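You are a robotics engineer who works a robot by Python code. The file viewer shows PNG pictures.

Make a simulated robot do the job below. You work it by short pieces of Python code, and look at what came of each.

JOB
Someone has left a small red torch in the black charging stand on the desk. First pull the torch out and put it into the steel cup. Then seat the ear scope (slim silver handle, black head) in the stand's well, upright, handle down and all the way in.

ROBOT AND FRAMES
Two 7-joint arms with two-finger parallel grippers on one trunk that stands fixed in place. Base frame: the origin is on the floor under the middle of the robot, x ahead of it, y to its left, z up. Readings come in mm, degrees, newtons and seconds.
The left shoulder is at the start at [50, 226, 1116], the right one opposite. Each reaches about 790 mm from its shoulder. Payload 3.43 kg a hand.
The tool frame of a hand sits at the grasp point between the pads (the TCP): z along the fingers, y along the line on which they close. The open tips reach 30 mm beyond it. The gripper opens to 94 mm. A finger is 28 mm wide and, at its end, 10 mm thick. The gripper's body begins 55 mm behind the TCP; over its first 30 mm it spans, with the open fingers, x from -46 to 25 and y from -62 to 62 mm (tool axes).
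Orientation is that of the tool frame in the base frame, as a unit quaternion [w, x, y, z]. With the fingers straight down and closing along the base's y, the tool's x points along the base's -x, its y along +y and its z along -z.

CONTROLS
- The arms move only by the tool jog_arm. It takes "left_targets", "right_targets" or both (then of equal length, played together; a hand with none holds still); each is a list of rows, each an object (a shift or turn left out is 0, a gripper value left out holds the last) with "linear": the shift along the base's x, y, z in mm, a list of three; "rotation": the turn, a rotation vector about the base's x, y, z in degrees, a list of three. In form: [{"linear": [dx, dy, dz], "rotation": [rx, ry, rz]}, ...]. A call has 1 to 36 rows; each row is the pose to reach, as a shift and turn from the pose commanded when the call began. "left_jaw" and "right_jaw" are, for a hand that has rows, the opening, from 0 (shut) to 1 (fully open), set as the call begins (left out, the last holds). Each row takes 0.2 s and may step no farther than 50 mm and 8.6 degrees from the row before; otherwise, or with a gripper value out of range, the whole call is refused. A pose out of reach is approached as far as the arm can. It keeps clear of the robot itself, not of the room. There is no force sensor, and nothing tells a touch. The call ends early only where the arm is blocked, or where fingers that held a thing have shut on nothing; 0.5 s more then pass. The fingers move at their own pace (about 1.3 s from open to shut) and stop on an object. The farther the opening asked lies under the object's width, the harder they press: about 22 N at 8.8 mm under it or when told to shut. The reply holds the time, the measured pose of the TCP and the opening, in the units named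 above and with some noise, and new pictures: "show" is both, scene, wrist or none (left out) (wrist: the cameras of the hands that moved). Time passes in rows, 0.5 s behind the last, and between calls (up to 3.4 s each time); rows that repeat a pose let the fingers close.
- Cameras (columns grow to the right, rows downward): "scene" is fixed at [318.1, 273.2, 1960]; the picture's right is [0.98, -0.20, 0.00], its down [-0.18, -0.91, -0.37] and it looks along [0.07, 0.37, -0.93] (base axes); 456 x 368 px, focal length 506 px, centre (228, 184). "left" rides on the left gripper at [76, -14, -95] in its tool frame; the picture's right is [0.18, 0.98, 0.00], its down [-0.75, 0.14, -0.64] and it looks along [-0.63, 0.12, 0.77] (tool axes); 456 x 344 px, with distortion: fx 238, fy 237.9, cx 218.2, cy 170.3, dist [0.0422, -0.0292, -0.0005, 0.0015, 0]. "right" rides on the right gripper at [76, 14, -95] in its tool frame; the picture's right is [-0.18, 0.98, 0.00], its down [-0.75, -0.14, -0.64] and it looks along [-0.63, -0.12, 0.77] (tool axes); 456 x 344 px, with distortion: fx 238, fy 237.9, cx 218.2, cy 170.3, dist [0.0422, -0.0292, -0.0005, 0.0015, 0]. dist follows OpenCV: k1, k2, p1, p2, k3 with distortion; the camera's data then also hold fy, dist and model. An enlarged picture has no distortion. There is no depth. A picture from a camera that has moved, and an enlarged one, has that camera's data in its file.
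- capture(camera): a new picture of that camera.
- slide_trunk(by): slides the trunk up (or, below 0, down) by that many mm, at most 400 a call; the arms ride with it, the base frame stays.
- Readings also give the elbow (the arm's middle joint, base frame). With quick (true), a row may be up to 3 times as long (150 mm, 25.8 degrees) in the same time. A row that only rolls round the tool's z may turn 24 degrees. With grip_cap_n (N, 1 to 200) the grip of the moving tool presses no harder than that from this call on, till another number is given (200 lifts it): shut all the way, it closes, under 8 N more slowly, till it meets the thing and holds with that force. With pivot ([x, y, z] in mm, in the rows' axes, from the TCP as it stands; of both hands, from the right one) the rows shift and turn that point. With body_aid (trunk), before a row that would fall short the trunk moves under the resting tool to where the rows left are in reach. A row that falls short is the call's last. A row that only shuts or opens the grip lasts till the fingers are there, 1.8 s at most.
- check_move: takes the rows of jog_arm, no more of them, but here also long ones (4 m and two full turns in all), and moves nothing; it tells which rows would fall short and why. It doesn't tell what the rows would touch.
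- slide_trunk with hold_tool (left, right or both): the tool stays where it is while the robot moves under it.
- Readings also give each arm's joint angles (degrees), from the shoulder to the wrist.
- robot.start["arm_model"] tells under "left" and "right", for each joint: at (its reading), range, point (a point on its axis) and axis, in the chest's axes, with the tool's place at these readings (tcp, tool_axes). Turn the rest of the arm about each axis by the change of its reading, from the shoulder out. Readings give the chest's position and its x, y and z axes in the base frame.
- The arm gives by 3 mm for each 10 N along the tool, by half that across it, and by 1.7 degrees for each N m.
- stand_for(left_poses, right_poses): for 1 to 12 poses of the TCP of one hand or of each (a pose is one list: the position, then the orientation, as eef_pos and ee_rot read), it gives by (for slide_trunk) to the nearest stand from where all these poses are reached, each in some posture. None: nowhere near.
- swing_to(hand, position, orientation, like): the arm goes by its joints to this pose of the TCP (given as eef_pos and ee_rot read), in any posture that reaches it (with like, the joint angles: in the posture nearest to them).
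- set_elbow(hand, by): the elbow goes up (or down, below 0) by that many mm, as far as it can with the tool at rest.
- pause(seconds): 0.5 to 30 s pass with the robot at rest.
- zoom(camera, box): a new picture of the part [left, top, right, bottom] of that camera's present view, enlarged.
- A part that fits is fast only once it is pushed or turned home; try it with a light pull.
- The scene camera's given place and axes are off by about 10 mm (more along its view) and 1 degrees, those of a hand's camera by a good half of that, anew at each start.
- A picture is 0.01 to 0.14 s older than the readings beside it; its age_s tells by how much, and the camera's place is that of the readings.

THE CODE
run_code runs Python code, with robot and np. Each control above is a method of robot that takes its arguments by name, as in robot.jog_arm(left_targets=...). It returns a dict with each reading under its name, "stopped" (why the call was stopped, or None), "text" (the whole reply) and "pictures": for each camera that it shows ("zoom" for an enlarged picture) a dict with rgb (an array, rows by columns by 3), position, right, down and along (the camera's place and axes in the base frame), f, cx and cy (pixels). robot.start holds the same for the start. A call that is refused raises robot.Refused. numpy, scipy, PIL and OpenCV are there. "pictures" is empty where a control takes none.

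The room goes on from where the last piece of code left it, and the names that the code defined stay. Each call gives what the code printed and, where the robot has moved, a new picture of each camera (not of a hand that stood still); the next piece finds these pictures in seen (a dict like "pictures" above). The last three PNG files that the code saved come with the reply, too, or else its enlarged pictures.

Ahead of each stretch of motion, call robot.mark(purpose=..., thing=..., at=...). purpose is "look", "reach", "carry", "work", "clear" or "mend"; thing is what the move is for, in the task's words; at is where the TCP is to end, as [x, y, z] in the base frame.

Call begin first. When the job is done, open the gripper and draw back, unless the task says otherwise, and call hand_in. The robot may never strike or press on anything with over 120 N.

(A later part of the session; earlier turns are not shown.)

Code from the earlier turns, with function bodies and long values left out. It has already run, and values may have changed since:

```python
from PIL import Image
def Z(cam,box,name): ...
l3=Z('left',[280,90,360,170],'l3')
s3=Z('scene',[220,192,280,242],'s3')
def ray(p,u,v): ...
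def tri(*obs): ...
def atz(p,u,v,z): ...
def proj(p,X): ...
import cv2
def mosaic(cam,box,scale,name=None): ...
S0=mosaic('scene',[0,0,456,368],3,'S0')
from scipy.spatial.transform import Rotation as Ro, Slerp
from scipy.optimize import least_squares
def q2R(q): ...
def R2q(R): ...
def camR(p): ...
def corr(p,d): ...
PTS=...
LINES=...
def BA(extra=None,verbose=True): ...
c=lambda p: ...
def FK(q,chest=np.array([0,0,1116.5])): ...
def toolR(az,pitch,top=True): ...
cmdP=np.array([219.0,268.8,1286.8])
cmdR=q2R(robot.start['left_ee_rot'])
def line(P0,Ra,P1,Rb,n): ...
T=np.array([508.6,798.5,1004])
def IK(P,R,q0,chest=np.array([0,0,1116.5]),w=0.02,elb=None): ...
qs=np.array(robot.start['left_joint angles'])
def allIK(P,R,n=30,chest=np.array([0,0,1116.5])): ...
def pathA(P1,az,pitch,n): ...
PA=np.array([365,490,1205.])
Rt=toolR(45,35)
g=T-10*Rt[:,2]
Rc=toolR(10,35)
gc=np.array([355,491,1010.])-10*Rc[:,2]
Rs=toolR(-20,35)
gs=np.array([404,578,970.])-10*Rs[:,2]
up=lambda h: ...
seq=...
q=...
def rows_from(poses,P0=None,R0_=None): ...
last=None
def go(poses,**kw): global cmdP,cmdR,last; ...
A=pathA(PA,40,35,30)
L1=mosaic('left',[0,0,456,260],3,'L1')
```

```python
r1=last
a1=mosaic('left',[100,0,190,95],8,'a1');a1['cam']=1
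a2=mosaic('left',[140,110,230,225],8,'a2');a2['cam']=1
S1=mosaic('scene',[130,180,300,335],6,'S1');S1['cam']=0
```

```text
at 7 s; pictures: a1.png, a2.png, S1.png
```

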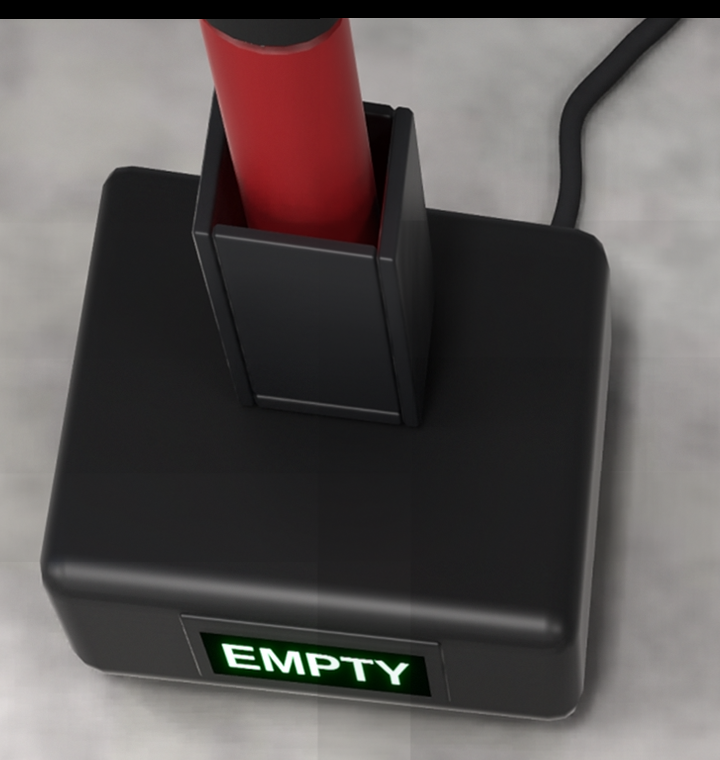

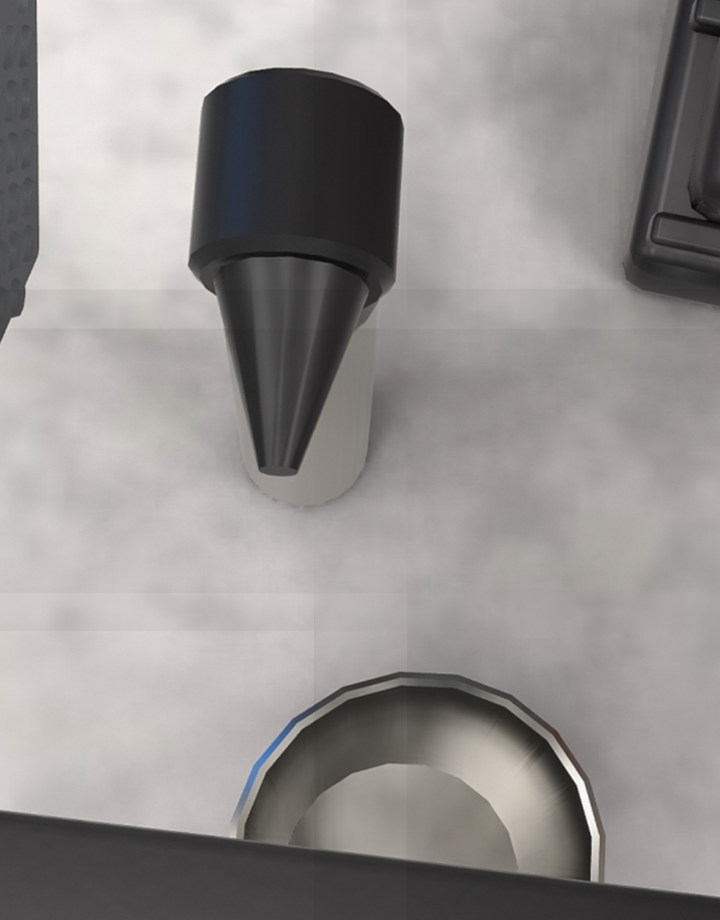

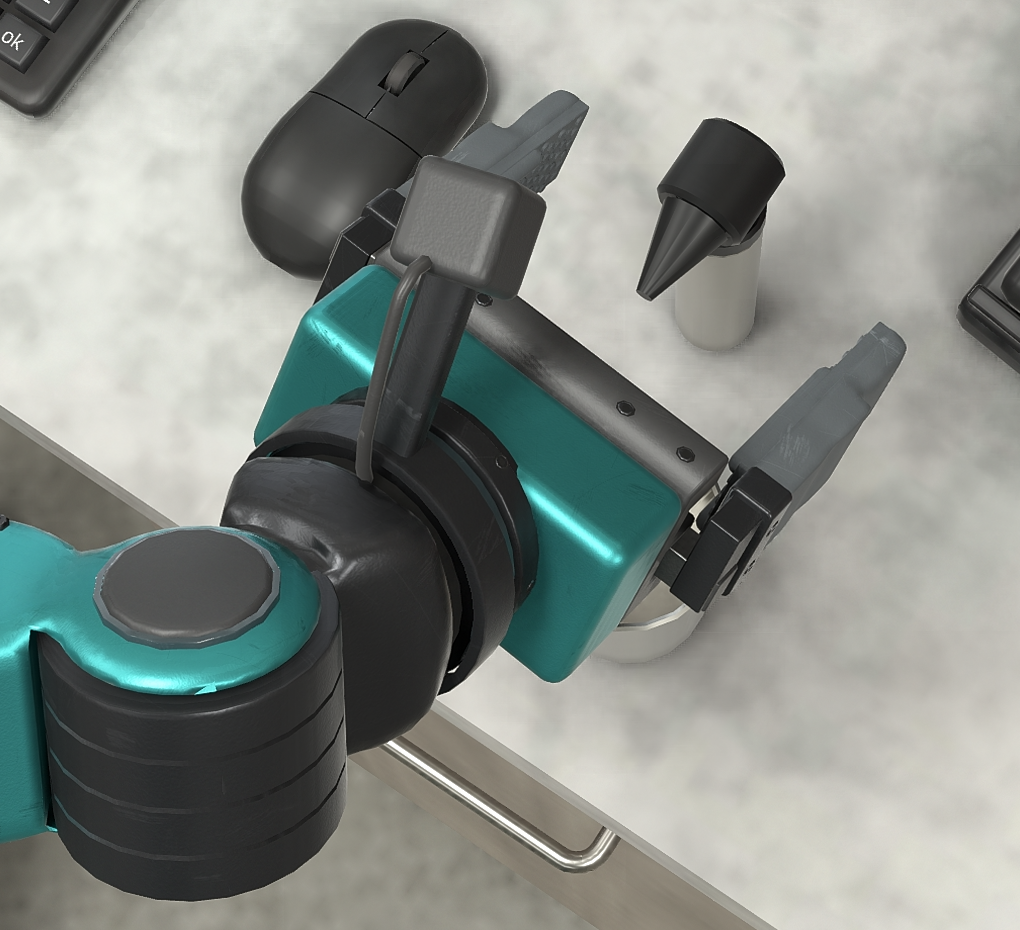

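```python
PTS['k#'].append((L1,901,383));PTS['k0'].append((L1,872,377));PTS['k*'].append((L1,842,368));PTS['k3'].append((L1,919,292));PTS['k1'].append((L1,860,278));PTS['k9'].append((L1,907,353))
PTS['wFL'].append((a1,194,232));PTS['wFR'].append((a1,397,259));PTS['wBR'].append((a1,413,109));PTS['wFLb'].append((a1,240,405));PTS['wFRb'].append((a1,419,427));PTS['EMPTY'].append((a1,316,665))
PTS['end']=[(S0,473,460),(L1,35,389)]
PTS['plus']=[(S0,439,502),(L1,17,455)]
PTS['cone']=[(s3,135,274),(a2,278,470)]
PTS['head']=[(s3,231,135),(a2,298,190)]
PTS['lcd']=[(S0,1169,621),(L1,903,210)]
p1=np.array(r1['left_eef_pos']);R1=q2R(r1['left_ee_rot'])
def totool(p,P,R):
    q=dict(p);q['position']=R.T@(np.array(p['position'])-P)
    for k in ('right','down','along'): q[k]=R.T@np.array(p[k])
    return q
print({k:v for k,v in totool(L1,p1,R1).items() if k!='rgb'})
PTS['sc2']=[(L1,482,726),(S1,484,299)];PTS['sc3']=[(L1,978,779),(S1,625,408)];PTS['sc4']=[(L1,1160,798),(S1,685,454)]
PTS['tipL']=[(L1,433,305),(S1,588,107)];PTS['tipR']=[(L1,913,391),(S1,879,322)]
def extra(D,P,C):
    t={k:R1.T@(P[k]-p1) for k in ('sc2','sc3','sc4','tipL','tipR')}
    m=np.array([1,-1,1])
    r=list((t['sc2']-m*t['sc3'])/.15)+list((t['sc4']-t['sc3'])[[0,2]]/.15)
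    r+=list((proj(C(L1),p1+R1@(m*t['sc4']))-[252,701])/1.5)
    r+=list((t['tipL']-m*t['tipR'])/np.array([1.5,.3,1.5]))+[(t['tipR'][1]-t['tipL'][1]-94.2)/1,(t['tipL'][2]-29.5)/1.5]
    return r
D,P,G=BA(extra)
for k in ('sc2','sc3','sc4','tipL','tipR'): print(k,R1.T@(P[k]-p1))
zd=G[1]
print('scope base',atz(c(s3),220,300,zd),atz(c(a2),305,445,zd))
```

```text
{'position': array([ 76.9, -13.7, -94.4]), 'right': array([ 0.2,  1. , -0. ]), 'down': array([-0.8,  0.1, -0.6]), 'along': array([-0.6,  0.1,  0.8]), 'f': 714, 'cx': 654.5999999999999, 'cy': 510.90000000000003, 'cam': 1}
cost 13.775147927562388 184 99
[[ 1.56  6.81  2.58  0.13 -1.15  0.54]
 [-3.39  0.48 -2.66  0.03  0.02 -0.25]
 [-1.61 -0.58  0.36 -0.08 -0.31 -0.01]]
[[2.62 3.21 4.95 0.16 0.15 0.15]
 [0.51 1.72 2.29 0.17 0.07 0.11]
 [3.29 2.8  4.05 0.23 0.3  0.24]]
[  45.02  886.06  521.32 1142.39  437.49  323.95]
k# [623.2 468.1 926.9] [2.5 1.  3.3]
k0 [610.2 483.8 928.4] [2.4 1.1 3.3]
k* [599.4 500.7 927.4] [2.6 1.2 3.8]
k3 [669.9 503.  942.9] [2.8 1.2 3.3]
k1 [645.1 535.4 943. ] [2.9 1.4 3.7]
k9 [638.3 479.6 933.1] [2.6 1.1 3.3]
torch [ 506.   790.3 1026.5] [2.3 3.5 3.5]
wFL [476.5 787.8 981.1] [1.9 3.1 3.3]
wFR [504.6 760.  981. ] [2.1 2.9 3.2]
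wBR [532.8 787.6 981. ] [2.3 3.1 3.3]
wFLb [476.5 787.7 932.7] [1.9 3.2 3.7]
wFRb [504.6 760.  932.6] [2.1 3.  3.8]
EMPTY [452.3 736.3 913.2] [1.9 3.2 4.4]
cup [353.2 485.9 966. ] [1.5 1.7 4.1]
wheel [310.  678.9 917.2] [1.4 3.  4.4]
end [237.4 791.4 915.1] [1.8 5.2 7.1]
plus [208.7 765.8 912. ] [2.7 6.6 9.5]
cone [ 371.6  541.1 1037.2] [1.7 2.5 9.5]
head [ 403.9  573.2 1038.3] [2.  2.6 7.3]
lcd [696.9 548.3 954.2] [3.4 1.5 3.8]
sc2 [ 321.2  481.3 1261.8] [1.2 1.  2.4]
sc3 [ 348.8  448.3 1261.8] [1.2 1.  2.4]
sc4 [ 360.2  434.8 1261.9] [1.2 1.  2.4]
tipL [ 358.5  546.4 1199.8] [1.  1.  1.9]
tipR [ 419.3  473.4 1199.8] [1.2 0.9 2. ]
sc2 [ 25.6 -21.5 -63.7]
sc3 [ 25.6  21.5 -63.7]
sc4 [ 25.6  39.2 -63.7]
tipL [ 15.  -47.5  29.5]
tipR [14.8 47.5 29.3]
scope base [403.6 573.3 886.1] [404.3 573.9 886.1]
at 7 s; pictures: none, as the robot has not moved
```

```python
def smooth(way,vmax=30,rmax=7,ease=True,nmin=2):
    """Bezier through control points way=[(P,R),...] from the commanded pose; orientation slerped to the last"""
    cp=np.array([cmdP]+[w[0] for w in way]);Rb=way[-1][1]
    from math import comb
    k=len(cp)-1;ts=np.linspace(0,1,400)
    B=sum(comb(k,i)*((1-ts)**(k-i)*ts**i)[:,None]*cp[i] for i in range(k+1))
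    s=np.r_[0,np.cumsum(np.linalg.norm(np.diff(B,axis=0),axis=1))];Ltot=s[-1]
    ang=np.degrees(Ro.from_matrix(Rb@cmdR.T).magnitude())
    n=int(max(nmin,np.ceil(max(Ltot/vmax,ang/rmax)*(1.3 if ease else 1))))
    u=np.linspace(0,1,n+1)[1:]
    if ease: u=0.4*u+0.6*(3*u**2-2*u**3)
    sl=Slerp([0,1],Ro.from_matrix([cmdR,Rb]))
    return [(np.array([np.interp(a*Ltot,s,B[:,j]) for j in range(3)]),sl(min(a,1)).as_matrix()) for a in u]
Rt=toolR(40,35)
g=np.array([505.3,789,1006.5])-12*Rt[:,2]
pre=g-65*Rt[:,2]+up(5)
ps=smooth([(pre-70*Rt[:,2]+up(20),Rt),(pre,Rt)],vmax=40)
print(g,[p for p,_ in ps])
print(robot.check_move(left_targets=rows_from(ps+[(g,Rt),(g+up(90),Rt)]))['text'])
robot.mark(purpose='reach',thing='small red torch',at=[float(a) for a in g])
r2=go(ps,left_jaw=0.65)
L2=mosaic('left',[0,0,456,260],3,'L2');L2['cam']=1
b1=mosaic('left',[150,40,290,200],6,'b1');b1['cam']=1
S2=mosaic('scene',[180,75,330,245],6,'S2');S2['cam']=0
```

```text
[ 497.8  782.7 1013.4] [array([ 368.2,  504.5, 1199.1]), array([ 373. ,  525.8, 1190.3]), array([ 379.4,  552.5, 1178.8]), array([ 387. ,  582.6, 1165.3]), array([ 395.8,  614.6, 1150.1]), array([ 405.6,  646.6, 1133.6]), array([ 416.3,  676.9, 1116.3]), array([ 427.4,  703.7, 1098.7]), array([ 438.6,  725.3, 1081.8]), array([ 449. ,  740.3, 1066.8]), array([ 457. ,  748.5, 1055.7])]
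every row is in reach
time_s: 9.4
left_eef_pos: [456.9, 749.1, 1055.4]
left_ee_rot: [-0.159, 0.833, 0.303, 0.435]
left_width: 61.0
left_joint angles: [27.7, 89.0, -17.1, 69.7, -116.2, 48.2, 26.3]
left_elbow: [70.2, 528.8, 1115.9]
right_eef_pos: [343.6, 41.6, 1285.4]
right_ee_rot: [0.0, -0.001, 1.0, 0.0]
right_width: 93.8
right_joint angles: [136.7, -0.3, -83.0, 60.9, -48.8, 115.0, -106.3]
right_elbow: [258.7, -200.9, 1337.5]
left joints allow a turn about the tool's z of: [190.0, -180.0]
trunk travel left (down, up): [-143.0, 123.0]
chest position: [0.2, -0.5, 1116.5]
chest axes: [[1.0, 0.0, 0.0002], [0.0, 1.0, 0.0002], [-0.0002, -0.0002, 1.0]]
err [-0.1  0.6 -0.3] [ 0.2 -0.1  0. ]
at 9 s; pictures: scene, left, L2.png, b1.png, S2.png
```

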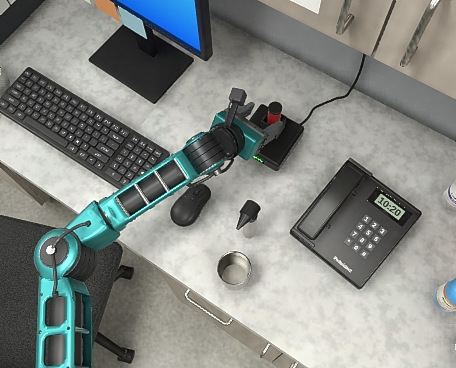

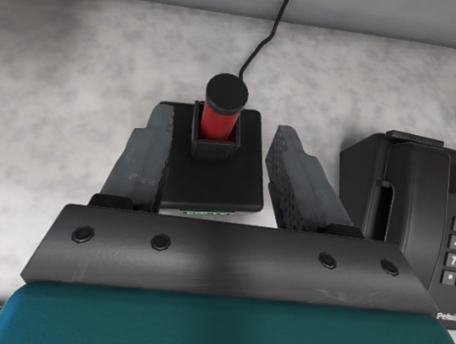

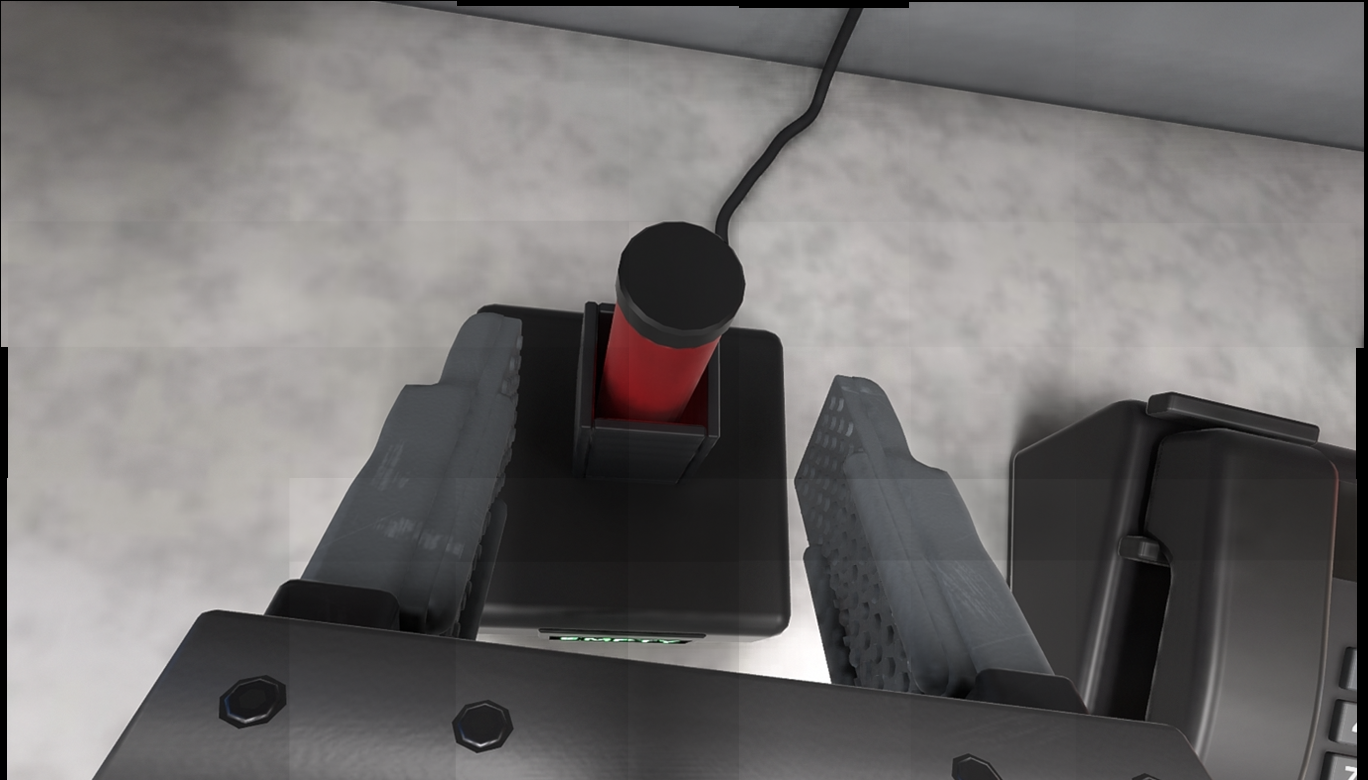

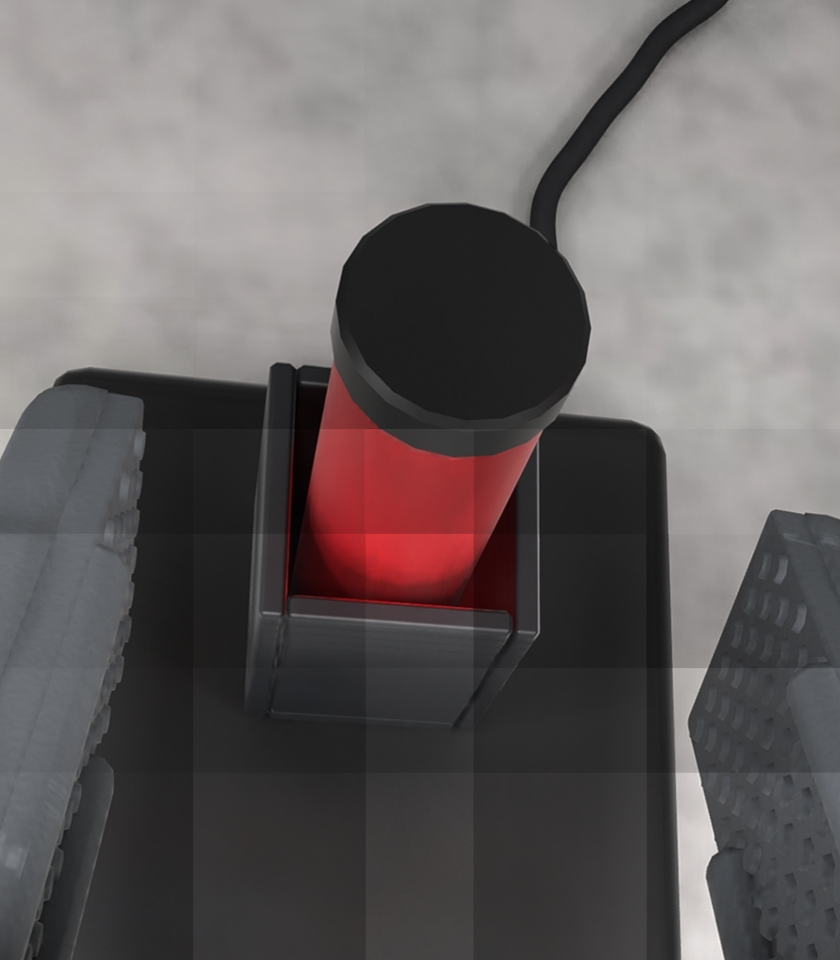

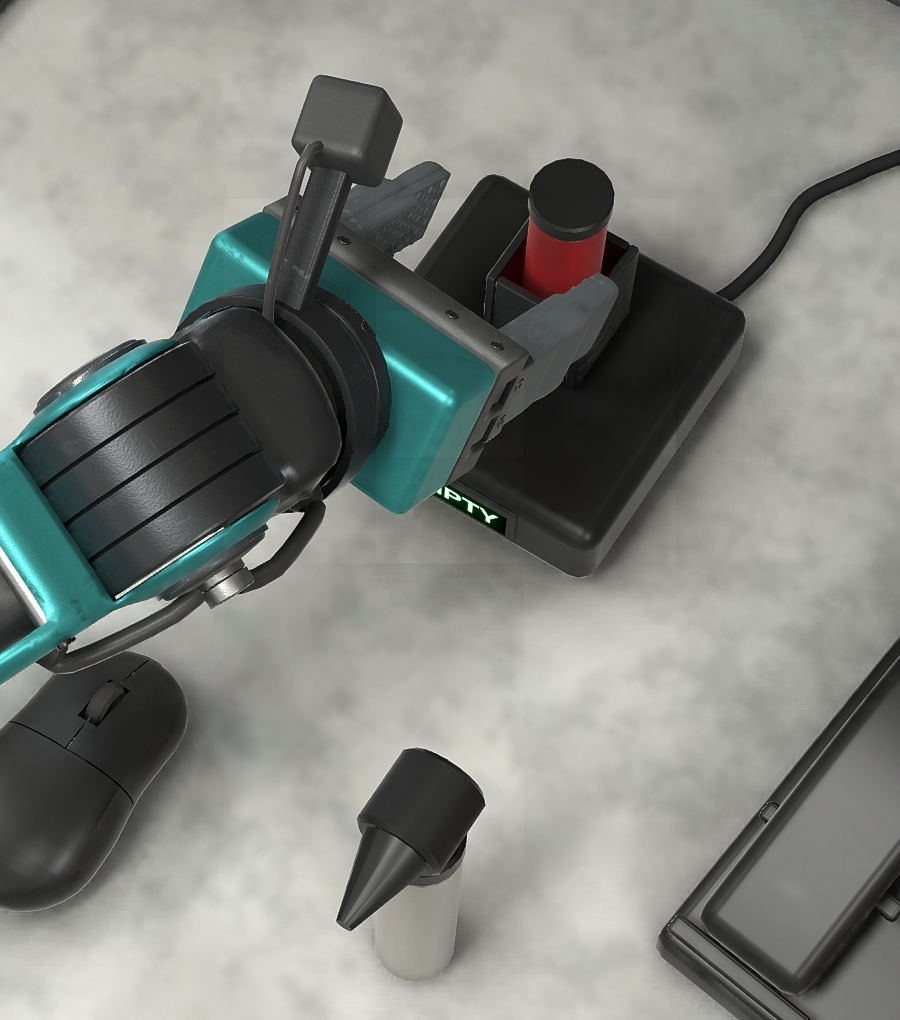

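```python
PTS['torch'].append((b1,463,313))
PTS['wFL'].append((b1,254,613));PTS['wFR'].append((b1,539,634));PTS['wFLb'].append((b1,245,713));PTS['wFRb'].append((b1,474,728))
PTS['wBL']=[(b1,270,363),(a1,215,91)]
LINES['back']+= [(L2,372,2),(L2,1362,151)]
p2=np.array(r2['left_eef_pos']);R2=q2R(r2['left_ee_rot'])
def extra2(D,P,C):
    r=extra(D,P,C)
    for k,uv in (('sc2',(344,240)),('sc3',(452,314)),('sc4',(498,346))):
        X=p2+R2@(R1.T@(P[k]-p1));r+=list((proj(C(S2),X)-uv)/3)
    r+=list((P['wBL']-P['wFL']-P['wBR']+P['wFR'])/.4)
    return r
D,P,G=BA(extra2)
W=(P['wBL']+P['wFL']+P['wBR']+P['wFR'])/4;print('well',W)
zt=P['torch'][2]
print('inner',np.linalg.norm(atz(c(b1),288,595,W[2])-atz(c(b1),516,614,W[2])),'outer',np.linalg.norm(P['wFL']-P['wFR']))
print('cap d',np.linalg.norm(atz(c(b1),334,305,zt-1)-atz(c(b1),591,328,zt-1)))
print('torch in tool',R2.T@(P['torch']-p2), atz(c(b1),463,313,zt))
zd=G[1]
print('handle d',np.linalg.norm(atz(c(S2),375,935,zd+3)-atz(c(S2),456,942,zd+3)))
q,e=IK(g,Rt,np.array(r2['left_joint angles']));pts=FK(q)[2];print(q,pts)
a,b=pts[3],pts[5];h=P['head'];u=(b-a)/np.linalg.norm(b-a);print('forearm axis to head centre',np.linalg.norm(np.cross(h-a,u)))
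```

```text
cost 20.052588371248167 209 102
[[ 0.57  8.84  2.72  0.21 -1.12  0.49]
 [-3.83  1.76 -2.14  0.16  0.07 -0.23]
 [-1.67 -0.66  0.38 -0.07 -0.31 -0.03]]
[[2.07 2.32 3.01 0.11 0.12 0.13]
 [0.4  1.28 2.1  0.11 0.06 0.08]
 [3.24 2.8  4.03 0.23 0.29 0.24]]
[  45.05  885.53  521.28 1141.71  437.54  324.13]
k# [622.8 467.9 926.9] [1.9 0.9 2.7]
k0 [609.8 483.6 928.4] [1.8 0.9 2.7]
k* [599.  500.5 927.5] [2.1 1.  3.3]
k3 [669.5 502.8 942.9] [2.  1.  2.7]
k1 [644.7 535.1 943.1] [2.2 1.1 3.2]
k9 [637.9 479.4 933.1] [1.9 0.9 2.7]
torch [ 504.4  787.1 1028.5] [1.5 1.1 2.4]
wFL [475.5 787.  981.7] [1.2 1.  2.2]
wFR [504.  758.2 982.1] [1.2 0.9 2.1]
wBR [532.  786.5 981.8] [1.3 1.2 2.2]
wFLb [475.7 786.9 933.4] [1.1 1.  2.4]
wFRb [503.9 758.3 934.5] [1.2 0.9 2.4]
EMPTY [451.8 735.4 914. ] [1.6 2.3 3.7]
cup [352.7 485.  967.6] [1.4 1.5 3.7]
wheel [309.6 677.6 918.9] [1.3 2.4 3.8]
end [237.1 791.5 913.9] [1.6 4.3 6.4]
plus [208.2 766.6 909.8] [2.7 6.9 9.9]
cone [ 371.2  540.8 1036.3] [1.6 2.3 9.2]
head [ 403.4  572.7 1038.2] [1.9 2.4 7. ]
lcd [696.3 548.  954.5] [2.5 1.2 3.4]
sc2 [ 320.3  480.8 1260.4] [1.  0.9 2.1]
sc3 [ 348.2  447.5 1260.4] [1.  0.8 2.1]
sc4 [ 359.7  433.8 1260.4] [1.1 0.8 2.1]
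tipL [ 357.9  546.  1198.9] [0.8 0.8 1.7]
tipR [ 418.8  472.9 1198.7] [1.  0.8 1.8]
wBL [503.5 815.2 981.3] [1.3 1.2 2.3]
well [503.8 786.7 981.7]
inner 33.296073048960864 outer 40.52638320367393
cap d 30.592574179661273
torch in tool [12.7  1.5 65.3] [ 504.4  787.1 1028.5]
handle d 29.64092610646564
[  52.3   70.5  -23.4   47.8 -127.1   48.7    8.6] [[  50.   161.2 1116.5]
 [  50.   225.6 1116.5]
 [  74.   311.5 1097.9]
 [ 147.3  509.4 1064.4]
 [ 216.   575.5 1076.4]
 [ 378.5  682.6 1122.3]
 [ 413.   711.6 1090.8]]
forearm axis to head centre 126.38580383481683
at 9 s; pictures: none, as the robot has not moved
```

```python
g=np.array([504.2,786.8,1008])-12*Rt[:,2]
robot.mark(purpose='reach',thing='small red torch',at=[float(a) for a in g])
r=go(smooth([(g,Rt)],vmax=18))
if r['stopped'] is None and np.linalg.norm(np.array(r['left_eef_pos'])-g)<2.5:
    r3=go([(g,Rt)],left_jaw=0.0)
    L3=mosaic('left',[120,40,340,240],4,'L3');L3['cam']=1
    S3=mosaic('scene',[200,60,320,180],6,'S3');S3['cam']=0
```

```text
time_s: 10.8
left_eef_pos: [496.8, 779.7, 1014.3]
left_ee_rot: [-0.158, 0.833, 0.303, 0.435]
left_width: 61.0
left_joint angles: [49.3, 69.9, -18.6, 49.3, -129.1, 49.9, 8.5]
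left_elbow: [145.0, 508.7, 1058.1]
right_eef_pos: [343.8, 41.9, 1285.3]
right_ee_rot: [0.0, -0.001, 1.0, 0.0]
right_width: 93.8
right_joint angles: [136.7, -0.3, -83.0, 60.9, -48.8, 115.0, -106.3]
right_elbow: [258.7, -200.9, 1337.5]
left joints allow a turn about the tool's z of: [180.0, -180.0]
trunk travel left (down, up): [-143.0, 123.0]
chest position: [0.3, -0.3, 1116.5]
chest axes: [[1.0, 0.0, -0.0001], [0.0, 1.0, 0.0], [0.0001, 0.0, 1.0]]
err [ 0.1 -0.8 -0.6] [ 0.1 -0.1 -0. ]
time_s: 11.8
left_eef_pos: [496.7, 779.7, 1014.3]
left_ee_rot: [-0.158, 0.834, 0.302, 0.434]
left_width: 31.8
left_joint angles: [49.3, 69.9, -18.6, 49.3, -129.1, 49.8, 8.6]
left_elbow: [145.0, 508.7, 1058.1]
right_eef_pos: [343.7, 41.9, 1285.2]
right_ee_rot: [0.0, -0.001, 1.0, 0.0]
right_width: 93.8
right_joint angles: [136.6, -0.3, -83.0, 60.9, -48.8, 115.0, -106.3]
right_elbow: [258.7, -200.9, 1337.5]
left joints allow a turn about the tool's z of: [180.0, -180.0]
trunk travel left (down, up): [-143.0, 123.0]
chest position: [0.3, -0.3, 1116.5]
chest axes: [[1.0, 0.0, 0.0], [0.0, 1.0, 0.0], [0.0, 0.0, 1.0]]
err [ 0.  -0.8 -0.6] [ 0.1  0.  -0.1]
at 12 s; pictures: scene, left, L3.png, S3.png
```

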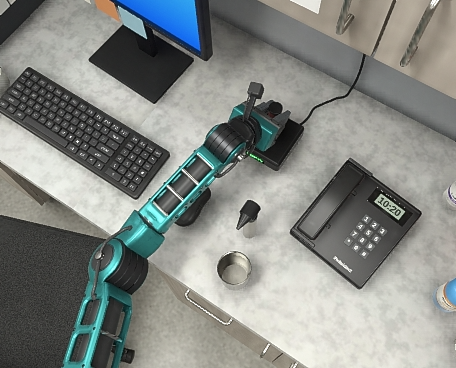

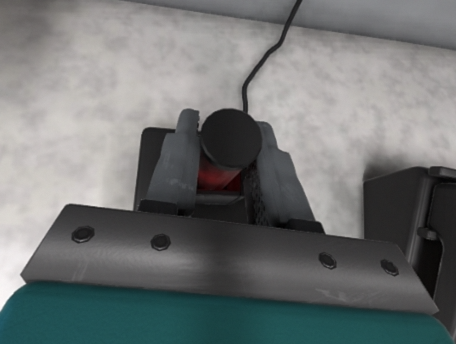

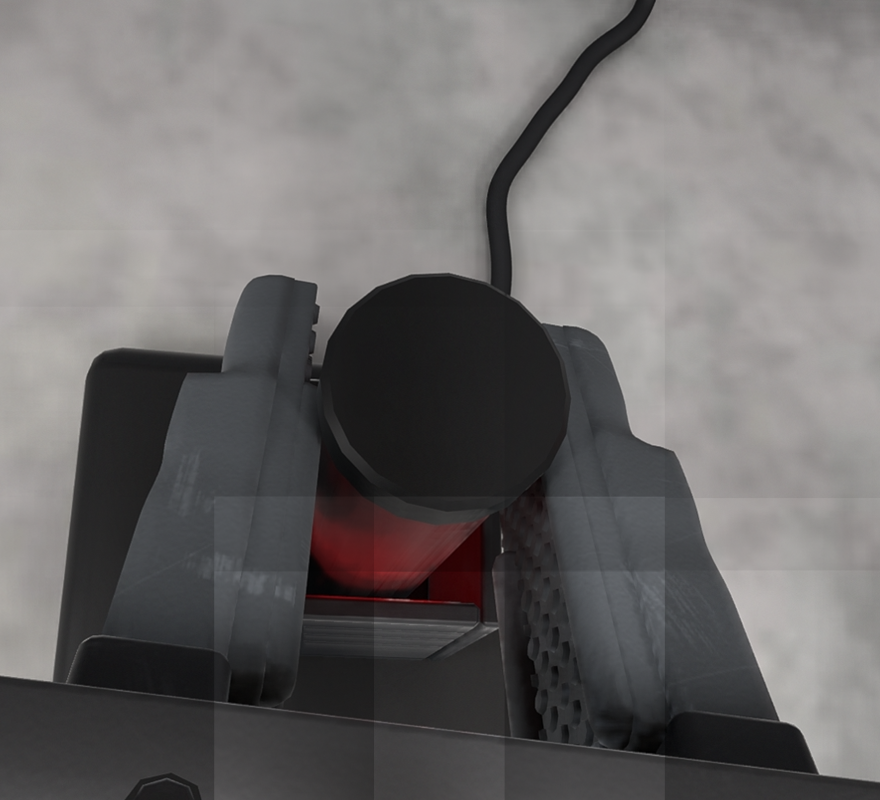

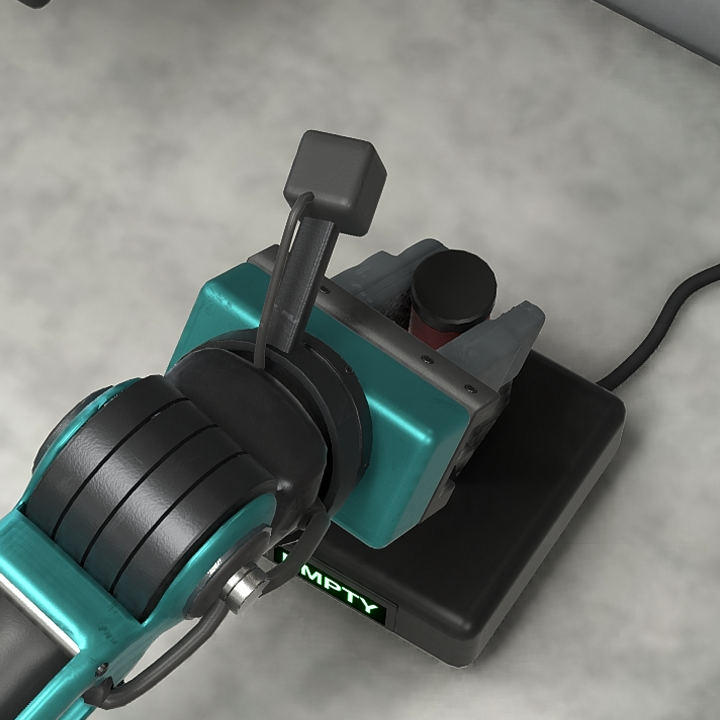

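```python
print(robot.capture(camera='left')['text'])
nW=np.array([1,1,0])/2**.5;tW=np.array([1,-1,0])/2**.5
def atplane(p,u,v,X,n):
    o,d=ray(p,u,v);return o+d*((X-o)@n)/(d@n)
print('floor edge',atplane(c(L3),428,590,W+16.6*tW,tW))
print('FR',atz(c(L3),499,626,W[2]),P['wFR'])
print('torch top',atz(c(L3),447,391,1028.5),np.linalg.norm(atz(c(L3),323,380,1027.5)-atz(c(L3),571,405,1027.5)))
print(tri((c(L3),447,391),(c(S3),454,285)))
```

```text
taken
floor edge [510.7 770.2 939. ]
FR [503.7 757.8 981.7] [504.  758.2 982.1]
torch top [ 504.9  785.3 1028.5] 30.34874518832471
(array([ 504.1,  785.2, 1031.5]), [0.7, 0.7])
at 12 s; pictures: none, as the robot has not moved
```

```python
robot.mark(purpose='work',thing='small red torch',at=[float(a) for a in g+up(75)])
r4=go([(g+up(h),Rt) for h in (1,4,10,20,33,48,63,75)])
L4=mosaic('left',[120,40,340,240],4,'L4');L4['cam']=1
S4=mosaic('scene',[200,60,320,180],6,'S4');S4['cam']=0
```

```text
time_s: 13.8
left_eef_pos: [497.5, 780.5, 1089.9]
left_ee_rot: [-0.159, 0.834, 0.302, 0.435]
left_width: 31.8
left_joint angles: [67.3, 68.0, -21.7, 45.9, -134.9, 59.8, 3.0]
left_elbow: [171.4, 502.8, 1086.8]
right_eef_pos: [343.7, 42.0, 1285.2]
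right_ee_rot: [0.0, -0.001, 1.0, 0.0]
right_width: 93.8
right_joint angles: [136.7, -0.3, -83.0, 60.9, -48.8, 115.0, -106.3]
right_elbow: [258.7, -200.9, 1337.5]
left joints allow a turn about the tool's z of: [180.0, -180.0]
trunk travel left (down, up): [-143.0, 123.0]
chest position: [0.3, -0.2, 1116.4]
chest axes: [[1.0, 0.0, -0.0001], [0.0, 1.0, -0.0001], [0.0001, 0.0001, 1.0]]
err [0.8 0.  0. ] [ 0.2 -0.  -0.1]
at 14 s; pictures: scene, left, L4.png, S4.png
```

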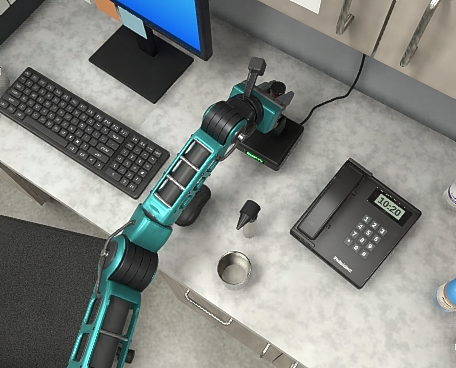

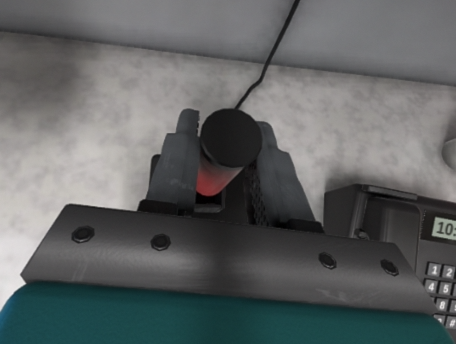

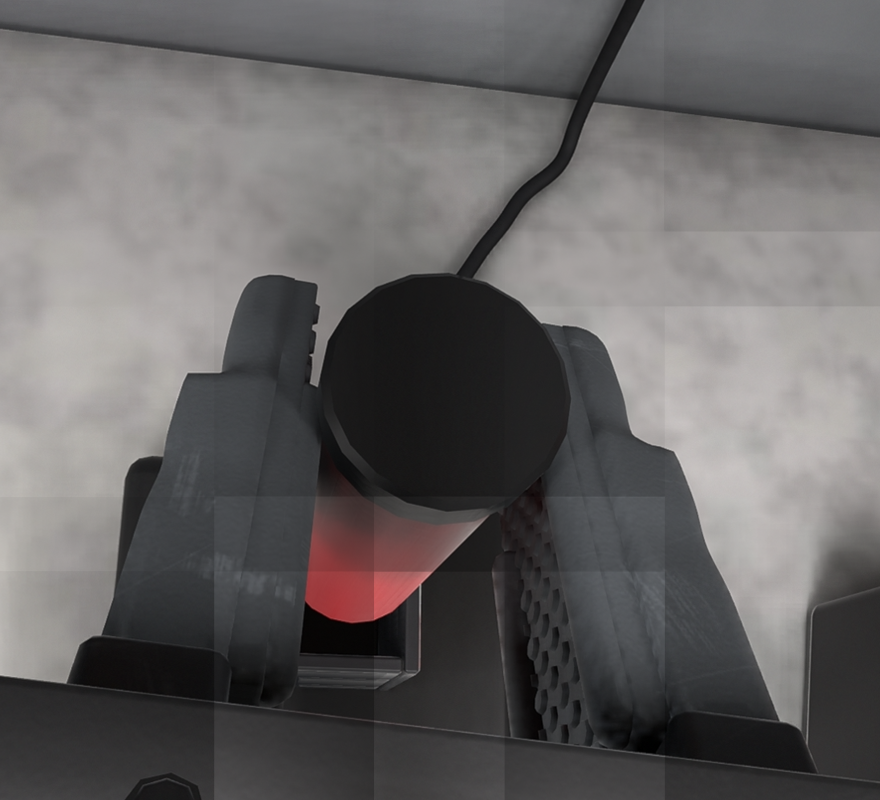

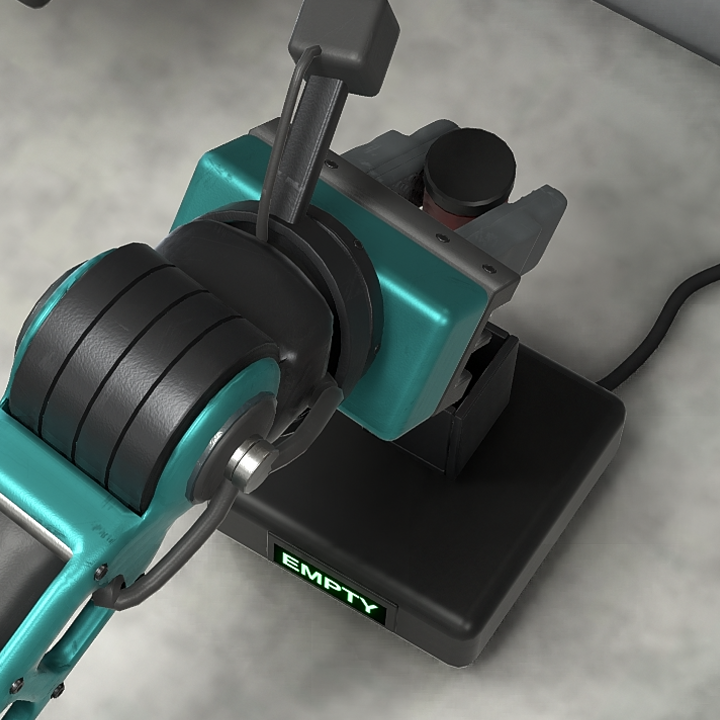

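```python
def circ(C,r,n=48):
    a=np.linspace(0,2*np.pi,n);return np.array(C)+r*np.c_[np.cos(a),np.sin(a),0*a]
def overlay(p,curves,name,gamma=1):
    im=(255*(np.asarray(p['rgb'])/255.)**gamma).astype('uint8').copy();pc=c(p)
    cols=[(0,255,0),(255,255,0),(0,255,255),(255,0,255),(255,128,0),(80,120,255)]
    for i,cv in enumerate(curves):
        pts=np.array([proj(pc,x) for x in cv])
        cv2.polylines(im,[np.round(pts*16).astype('int32')],False,cols[i%6],1,cv2.LINE_AA,4)
    Image.fromarray(im).save(name+'.png')
tt=atz(c(L4),447,391,1028.5+75.6);print(tt)
d4=mosaic('left',[185,150,255,220],10);d4['cam']=1
overlay(d4,[circ(tt-up(h),14.8) for h in (10,85,95,105,115)],'o4',0.7)
S4c=mosaic('scene',[205,190,275,295],8);S4c['cam']=0
cup=P['cup']
overlay(S4c,[circ(cup,33.5),circ([cup[0],cup[1],zd],33.5),circ([cup[0],cup[1],zd+3],31),circ([403.4,572.7,zd],14.8),circ([403.4,572.7,zd+110],14.8)],'o4c')
overlay(a2,[circ(cup,33.5),circ([cup[0],cup[1],zd],33.5),circ([cup[0],cup[1],zd+3],31),circ([403.4,572.7,zd],14.8),circ([403.4,572.7,zd+110],14.8)],'o4d')
overlay(l3,[circ(cup,33.5),circ([cup[0],cup[1],zd],33.5),circ([cup[0],cup[1],zd+3],31),circ([403.4,572.7,zd],14.8),circ([403.4,572.7,zd+110],14.8)],'o4e')
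ims=[Image.open(n+'.png') for n in ('o4c','o4d','o4e')]
o=Image.new('RGB',(sum(i.width for i in ims),max(i.height for i in ims)));x=0
for i in ims:o.paste(i,(x,0));x+=i.width
import os
for n in ('o4c','o4d','o4e'): os.remove(n+'.png')
o.save('o4all.png')
```

```text
[ 505.9  785.3 1104.1]
at 14 s; pictures: o4.png, o4all.png
```

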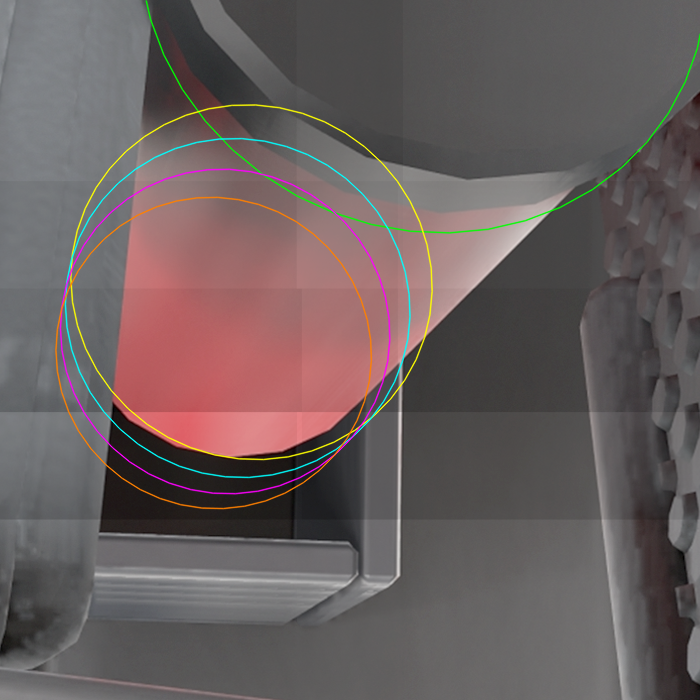

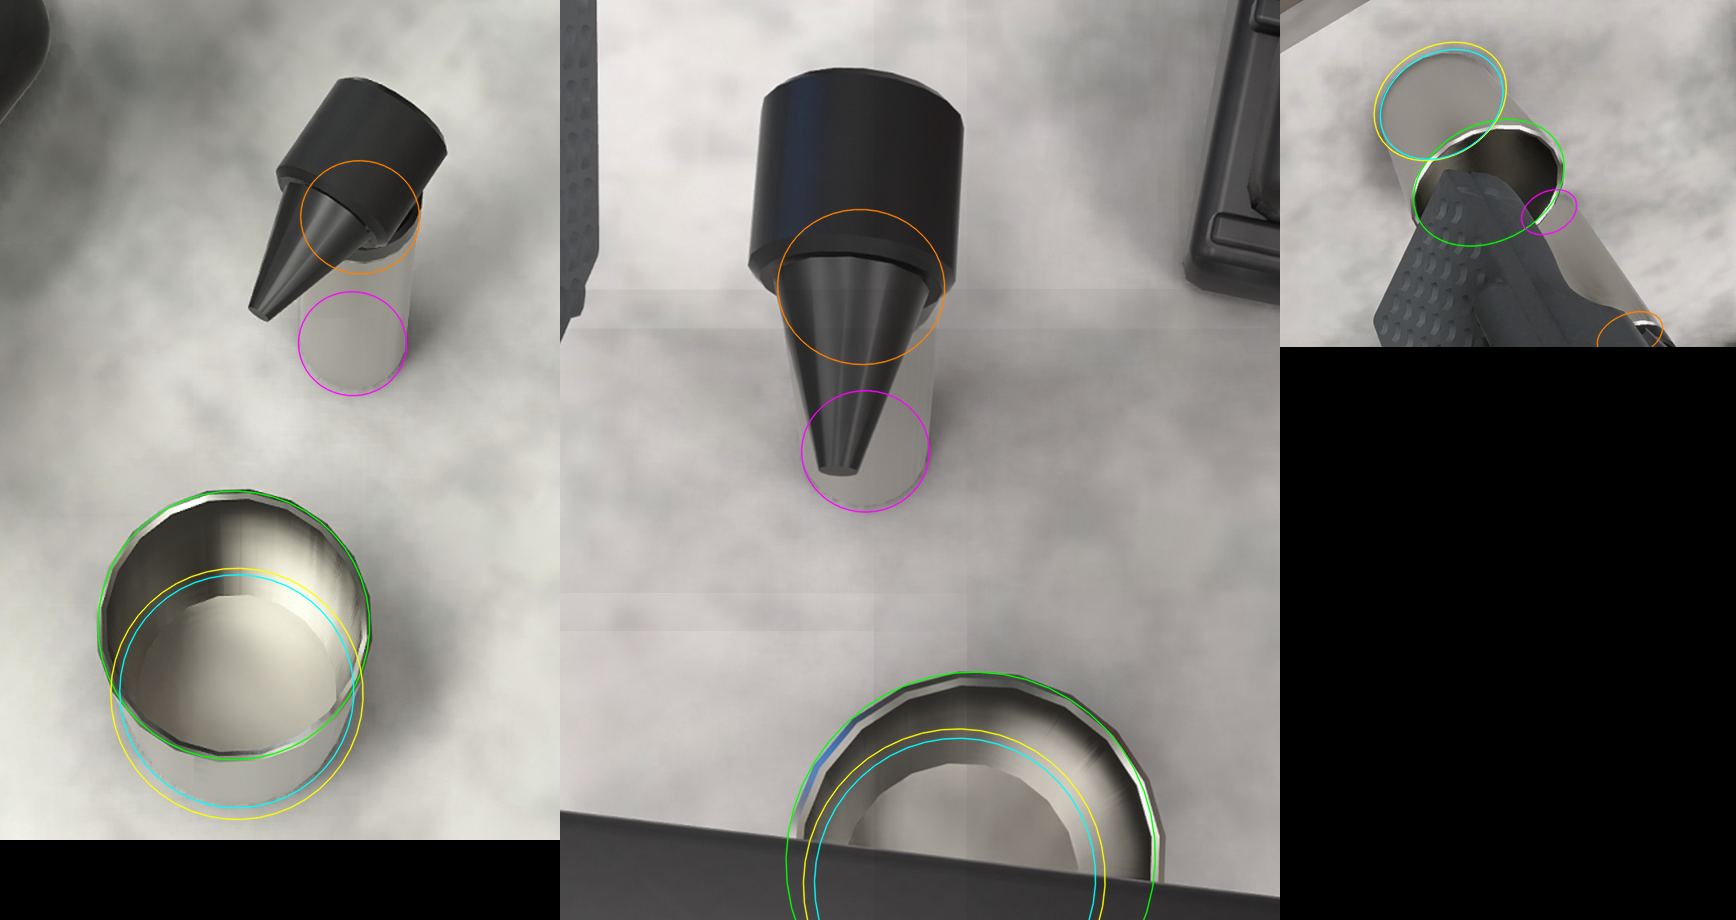

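```python
p3=np.array(r3['left_eef_pos']);R3=q2R(r3['left_ee_rot'])
L3t=totool(c(L3),p3,R3)
for nm,uv in (('tip in',(318,284)),('tip out',(255,278)),('tip side',(232,315)),('step in',(224,373)),('step out',(188,373)),('mid',(160,470)),('base',(108,636)),('Rtip',(590,330)),('Rstep in',(632,436)),('Rstep out',(675,452))):
    print(nm,atplane(L3t,*uv,np.array([13.,0,0]),np.array([1.,0,0])))
# cup rim fit from three views (outer edge)
rimobs=[(S4c,[(98,625),(371,625),(235,489),(235,761),(139,527),(333,530),(333,720),(138,719)]),
 (a2,[(231,825),(250,765),(288,717),(340,686),(400,672),(460,675),(515,694),(561,729),(592,779),(606,836)]),
 (l3,[(131,204),(135,179),(150,155),(173,137),(216,125),(243,127),(267,137),(281,155),(284,178),(276,203),(258,225)])]
def rres(x):
    return [ (np.linalg.norm(atz(c(p),u,v,x[2])[:2]-x[:2])-x[3]) for p,uvs in rimobs for u,v in uvs]
s=least_squares(rres,[353,485,968,34]);print(s.x,np.abs(s.fun).max());CUP=s.x
print('inner r',[np.linalg.norm(atz(c(a2),u,v,CUP[2])[:2]-CUP[:2]).round(1) for u,v in ((245,826),(402,686),(591,838))])
flo=[(a2,[(290,840),(318,797),(352,774),(390,764),(428,765),(463,779),(492,801),(511,833),(518,865)]),(S4c,[(222,596),(252,596),(303,614),(336,680),(186,606)])]
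s=least_squares(lambda x:[(np.linalg.norm(atz(c(p),u,v,x[0])[:2]-CUP[:2])-x[1]) for p,uvs in flo for u,v in uvs],[889,26]);print('floor',s.x,np.abs(s.fun).max())
```

```text
tip in [ 13.  -15.8  30.6]
tip out [ 13.  -24.8  29. ]
tip side [ 13.  -26.5  17.3]
step in [ 13.  -25.6   2.8]
step out [ 13.  -29.7   1.5]
mid [ 13.  -29.4 -17.7]
base [ 13.  -29.3 -41.2]
Rtip [13.  25.2 31.2]
Rstep in [13.  26.3  3.6]
Rstep out [13.  31.6  1.5]
[353.4 483.9 971.3  33.9] 1.1835146896340802
inner r [np.float64(31.8), np.float64(30.8), np.float64(31.2)]
floor [893.5  25.7] 0.7372126074391794
at 14 s; pictures: none, as the robot has not moved
```

```python
Rc=toolR(5,35);hc=np.array([np.cos(np.radians(5)),np.sin(np.radians(5)),0])
gc=np.array([CUP[0],CUP[1],990.7])-13.2*hc
above=gc.copy();above[2]=1070
ps=smooth([(np.array([400,730,1135.]),Rc),(np.array([300,560,1150.]),Rc),(above+[-5,5,55],Rc),(above,Rc)],vmax=42)
scopePts=np.array([P['cone']+(P['head']+[12,12,0]-P['cone'])*t for t in np.linspace(0,1,10)])
for p,R in ps:
    ax=p+12*R[:,2]
    print(p,'bottom z',round(p[2]-80),'plan dist to head',np.linalg.norm((scopePts-ax)[:,:2],axis=1).min().round())
Rs=toolR(-20,35);gs=np.array([403.8,573,972.])-12*Rs[:,2]
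ck=robot.check_move(left_targets=rows_from(ps+[(gc,Rc),(gc-60*Rc[:,2]+up(20),Rc),(gs-90*Rs[:,2],Rs),(gs,Rs),(gs+up(120),Rs),(g+up(70),Rt),(g,Rt)]))
print(ck['text'])
```

```text
[ 483.9  773.  1095.7] bottom z 1016 plan dist to head 209.0
[ 466.2  760.5 1103. ] bottom z 1023 plan dist to head 191.0
[ 445.5  742.4 1110.8] bottom z 1031 plan dist to head 168.0
[ 423.3  719.  1118.2] bottom z 1038 plan dist to head 140.0
[ 401.2  691.  1124.5] bottom z 1044 plan dist to head 111.0
[ 380.4  659.3 1129.1] bottom z 1049 plan dist to head 83.0
[ 362.   625.2 1131.5] bottom z 1052 plan dist to head 62.0
[ 347.4  590.  1131.1] bottom z 1051 plan dist to head 47.0
[ 337.5  555.4 1126.9] bottom z 1047 plan dist to head 30.0
[ 333.2  524.  1117.9] bottom z 1038 plan dist to head 32.0
[ 334.3  499.6 1103.3] bottom z 1023 plan dist to head 48.0
[ 338.   486.4 1085.2] bottom z 1005 plan dist to head 58.0
[ 340.2  482.7 1070. ] bottom z 990 plan dist to head 61.0
every row is in reach
at 14 s; pictures: scene
```

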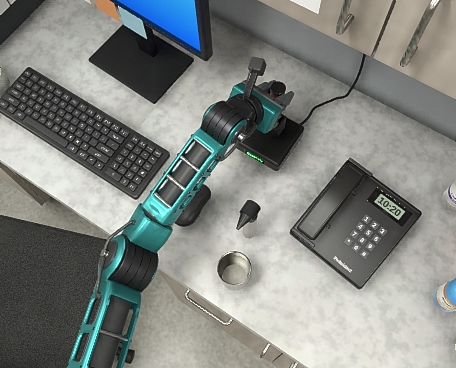

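```python
ps=smooth([(np.array([400,730,1150.]),Rc),(np.array([295,560,1195.]),Rc),(above+[-8,0,90],Rc),(above,Rc)],vmax=40)
for p,R in ps:
    ax=p+12*R[:,2]
    print(p,'bottom z',round(p[2]-80),'plan dist to head',np.linalg.norm((scopePts-ax)[:,:2],axis=1).min().round())
assert 'every row' in robot.check_move(left_targets=rows_from(ps+[(gc,Rc)]))['text']
robot.mark(purpose='carry',thing='small red torch into the steel cup',at=[float(a) for a in gc])
r5=go(ps)
L5=mosaic('left',[0,0,456,260],3,'L5');L5['cam']=1
d5=mosaic('left',[140,120,290,240],6);d5['cam']=1
overlay(d5,[circ(CUP[:3],33.9),circ(CUP[:3],31.2),circ([CUP[0],CUP[1],893],25.7)],'o5')
S5=mosaic('scene',[150,180,300,330],6,'S5');S5['cam']=0
```

```text
[ 484.6  773.5 1097.3] bottom z 1017 plan dist to head 210.0
[ 468.1  762.  1107. ] bottom z 1027 plan dist to head 193.0
[ 448.5  745.5 1118.1] bottom z 1038 plan dist to head 171.0
[ 427.1  724.  1129.6] bottom z 1050 plan dist to head 146.0
[ 405.3  697.9 1140.5] bottom z 1060 plan dist to head 118.0
[ 384.2  667.9 1150. ] bottom z 1070 plan dist to head 90.0
[ 364.9  634.7 1157.1] bottom z 1077 plan dist to head 68.0
[ 348.8  599.4 1160.5] bottom z 1081 plan dist to head 53.0
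[ 337.   563.5 1158.6] bottom z 1079 plan dist to head 35.0
[ 331.1  529.7 1149. ] bottom z 1069 plan dist to head 32.0
[ 331.5  503.5 1130.5] bottom z 1050 plan dist to head 47.0
[ 335.2  489.  1107.1] bottom z 1027 plan dist to head 57.0
[ 338.5  483.7 1085.6] bottom z 1006 plan dist to head 61.0
[ 340.2  482.7 1070. ] bottom z 990 plan dist to head 61.0
time_s: 16.9
left_eef_pos: [340.6, 481.7, 1069.1]
left_ee_rot: [-0.02, 0.886, 0.039, 0.461]
left_width: 31.2
left_joint angles: [62.1, 130.5, -62.4, 131.1, -88.0, 28.7, 18.5]
left_elbow: [-108.0, 468.4, 1205.7]
right_eef_pos: [343.8, 42.1, 1285.2]
right_ee_rot: [0.0, -0.001, 1.0, 0.0]
right_width: 93.8
right_joint angles: [136.8, -0.4, -83.0, 60.6, -48.8, 115.2, -106.4]
right_elbow: [257.5, -203.9, 1341.2]
left joints allow a turn about the tool's z of: [190.0, -270.0]
trunk travel left (down, up): [-143.0, 123.0]
chest position: [0.0, 0.4, 1116.3]
chest axes: [[1.0, 0.0, -0.0001], [0.0, 1.0, -0.0002], [0.0001, 0.0002, 1.0]]
err [ 0.4 -1.  -0.9] [-0.  0.  0.]
at 17 s; pictures: scene, left, L5.png, o5.png, S5.png
```

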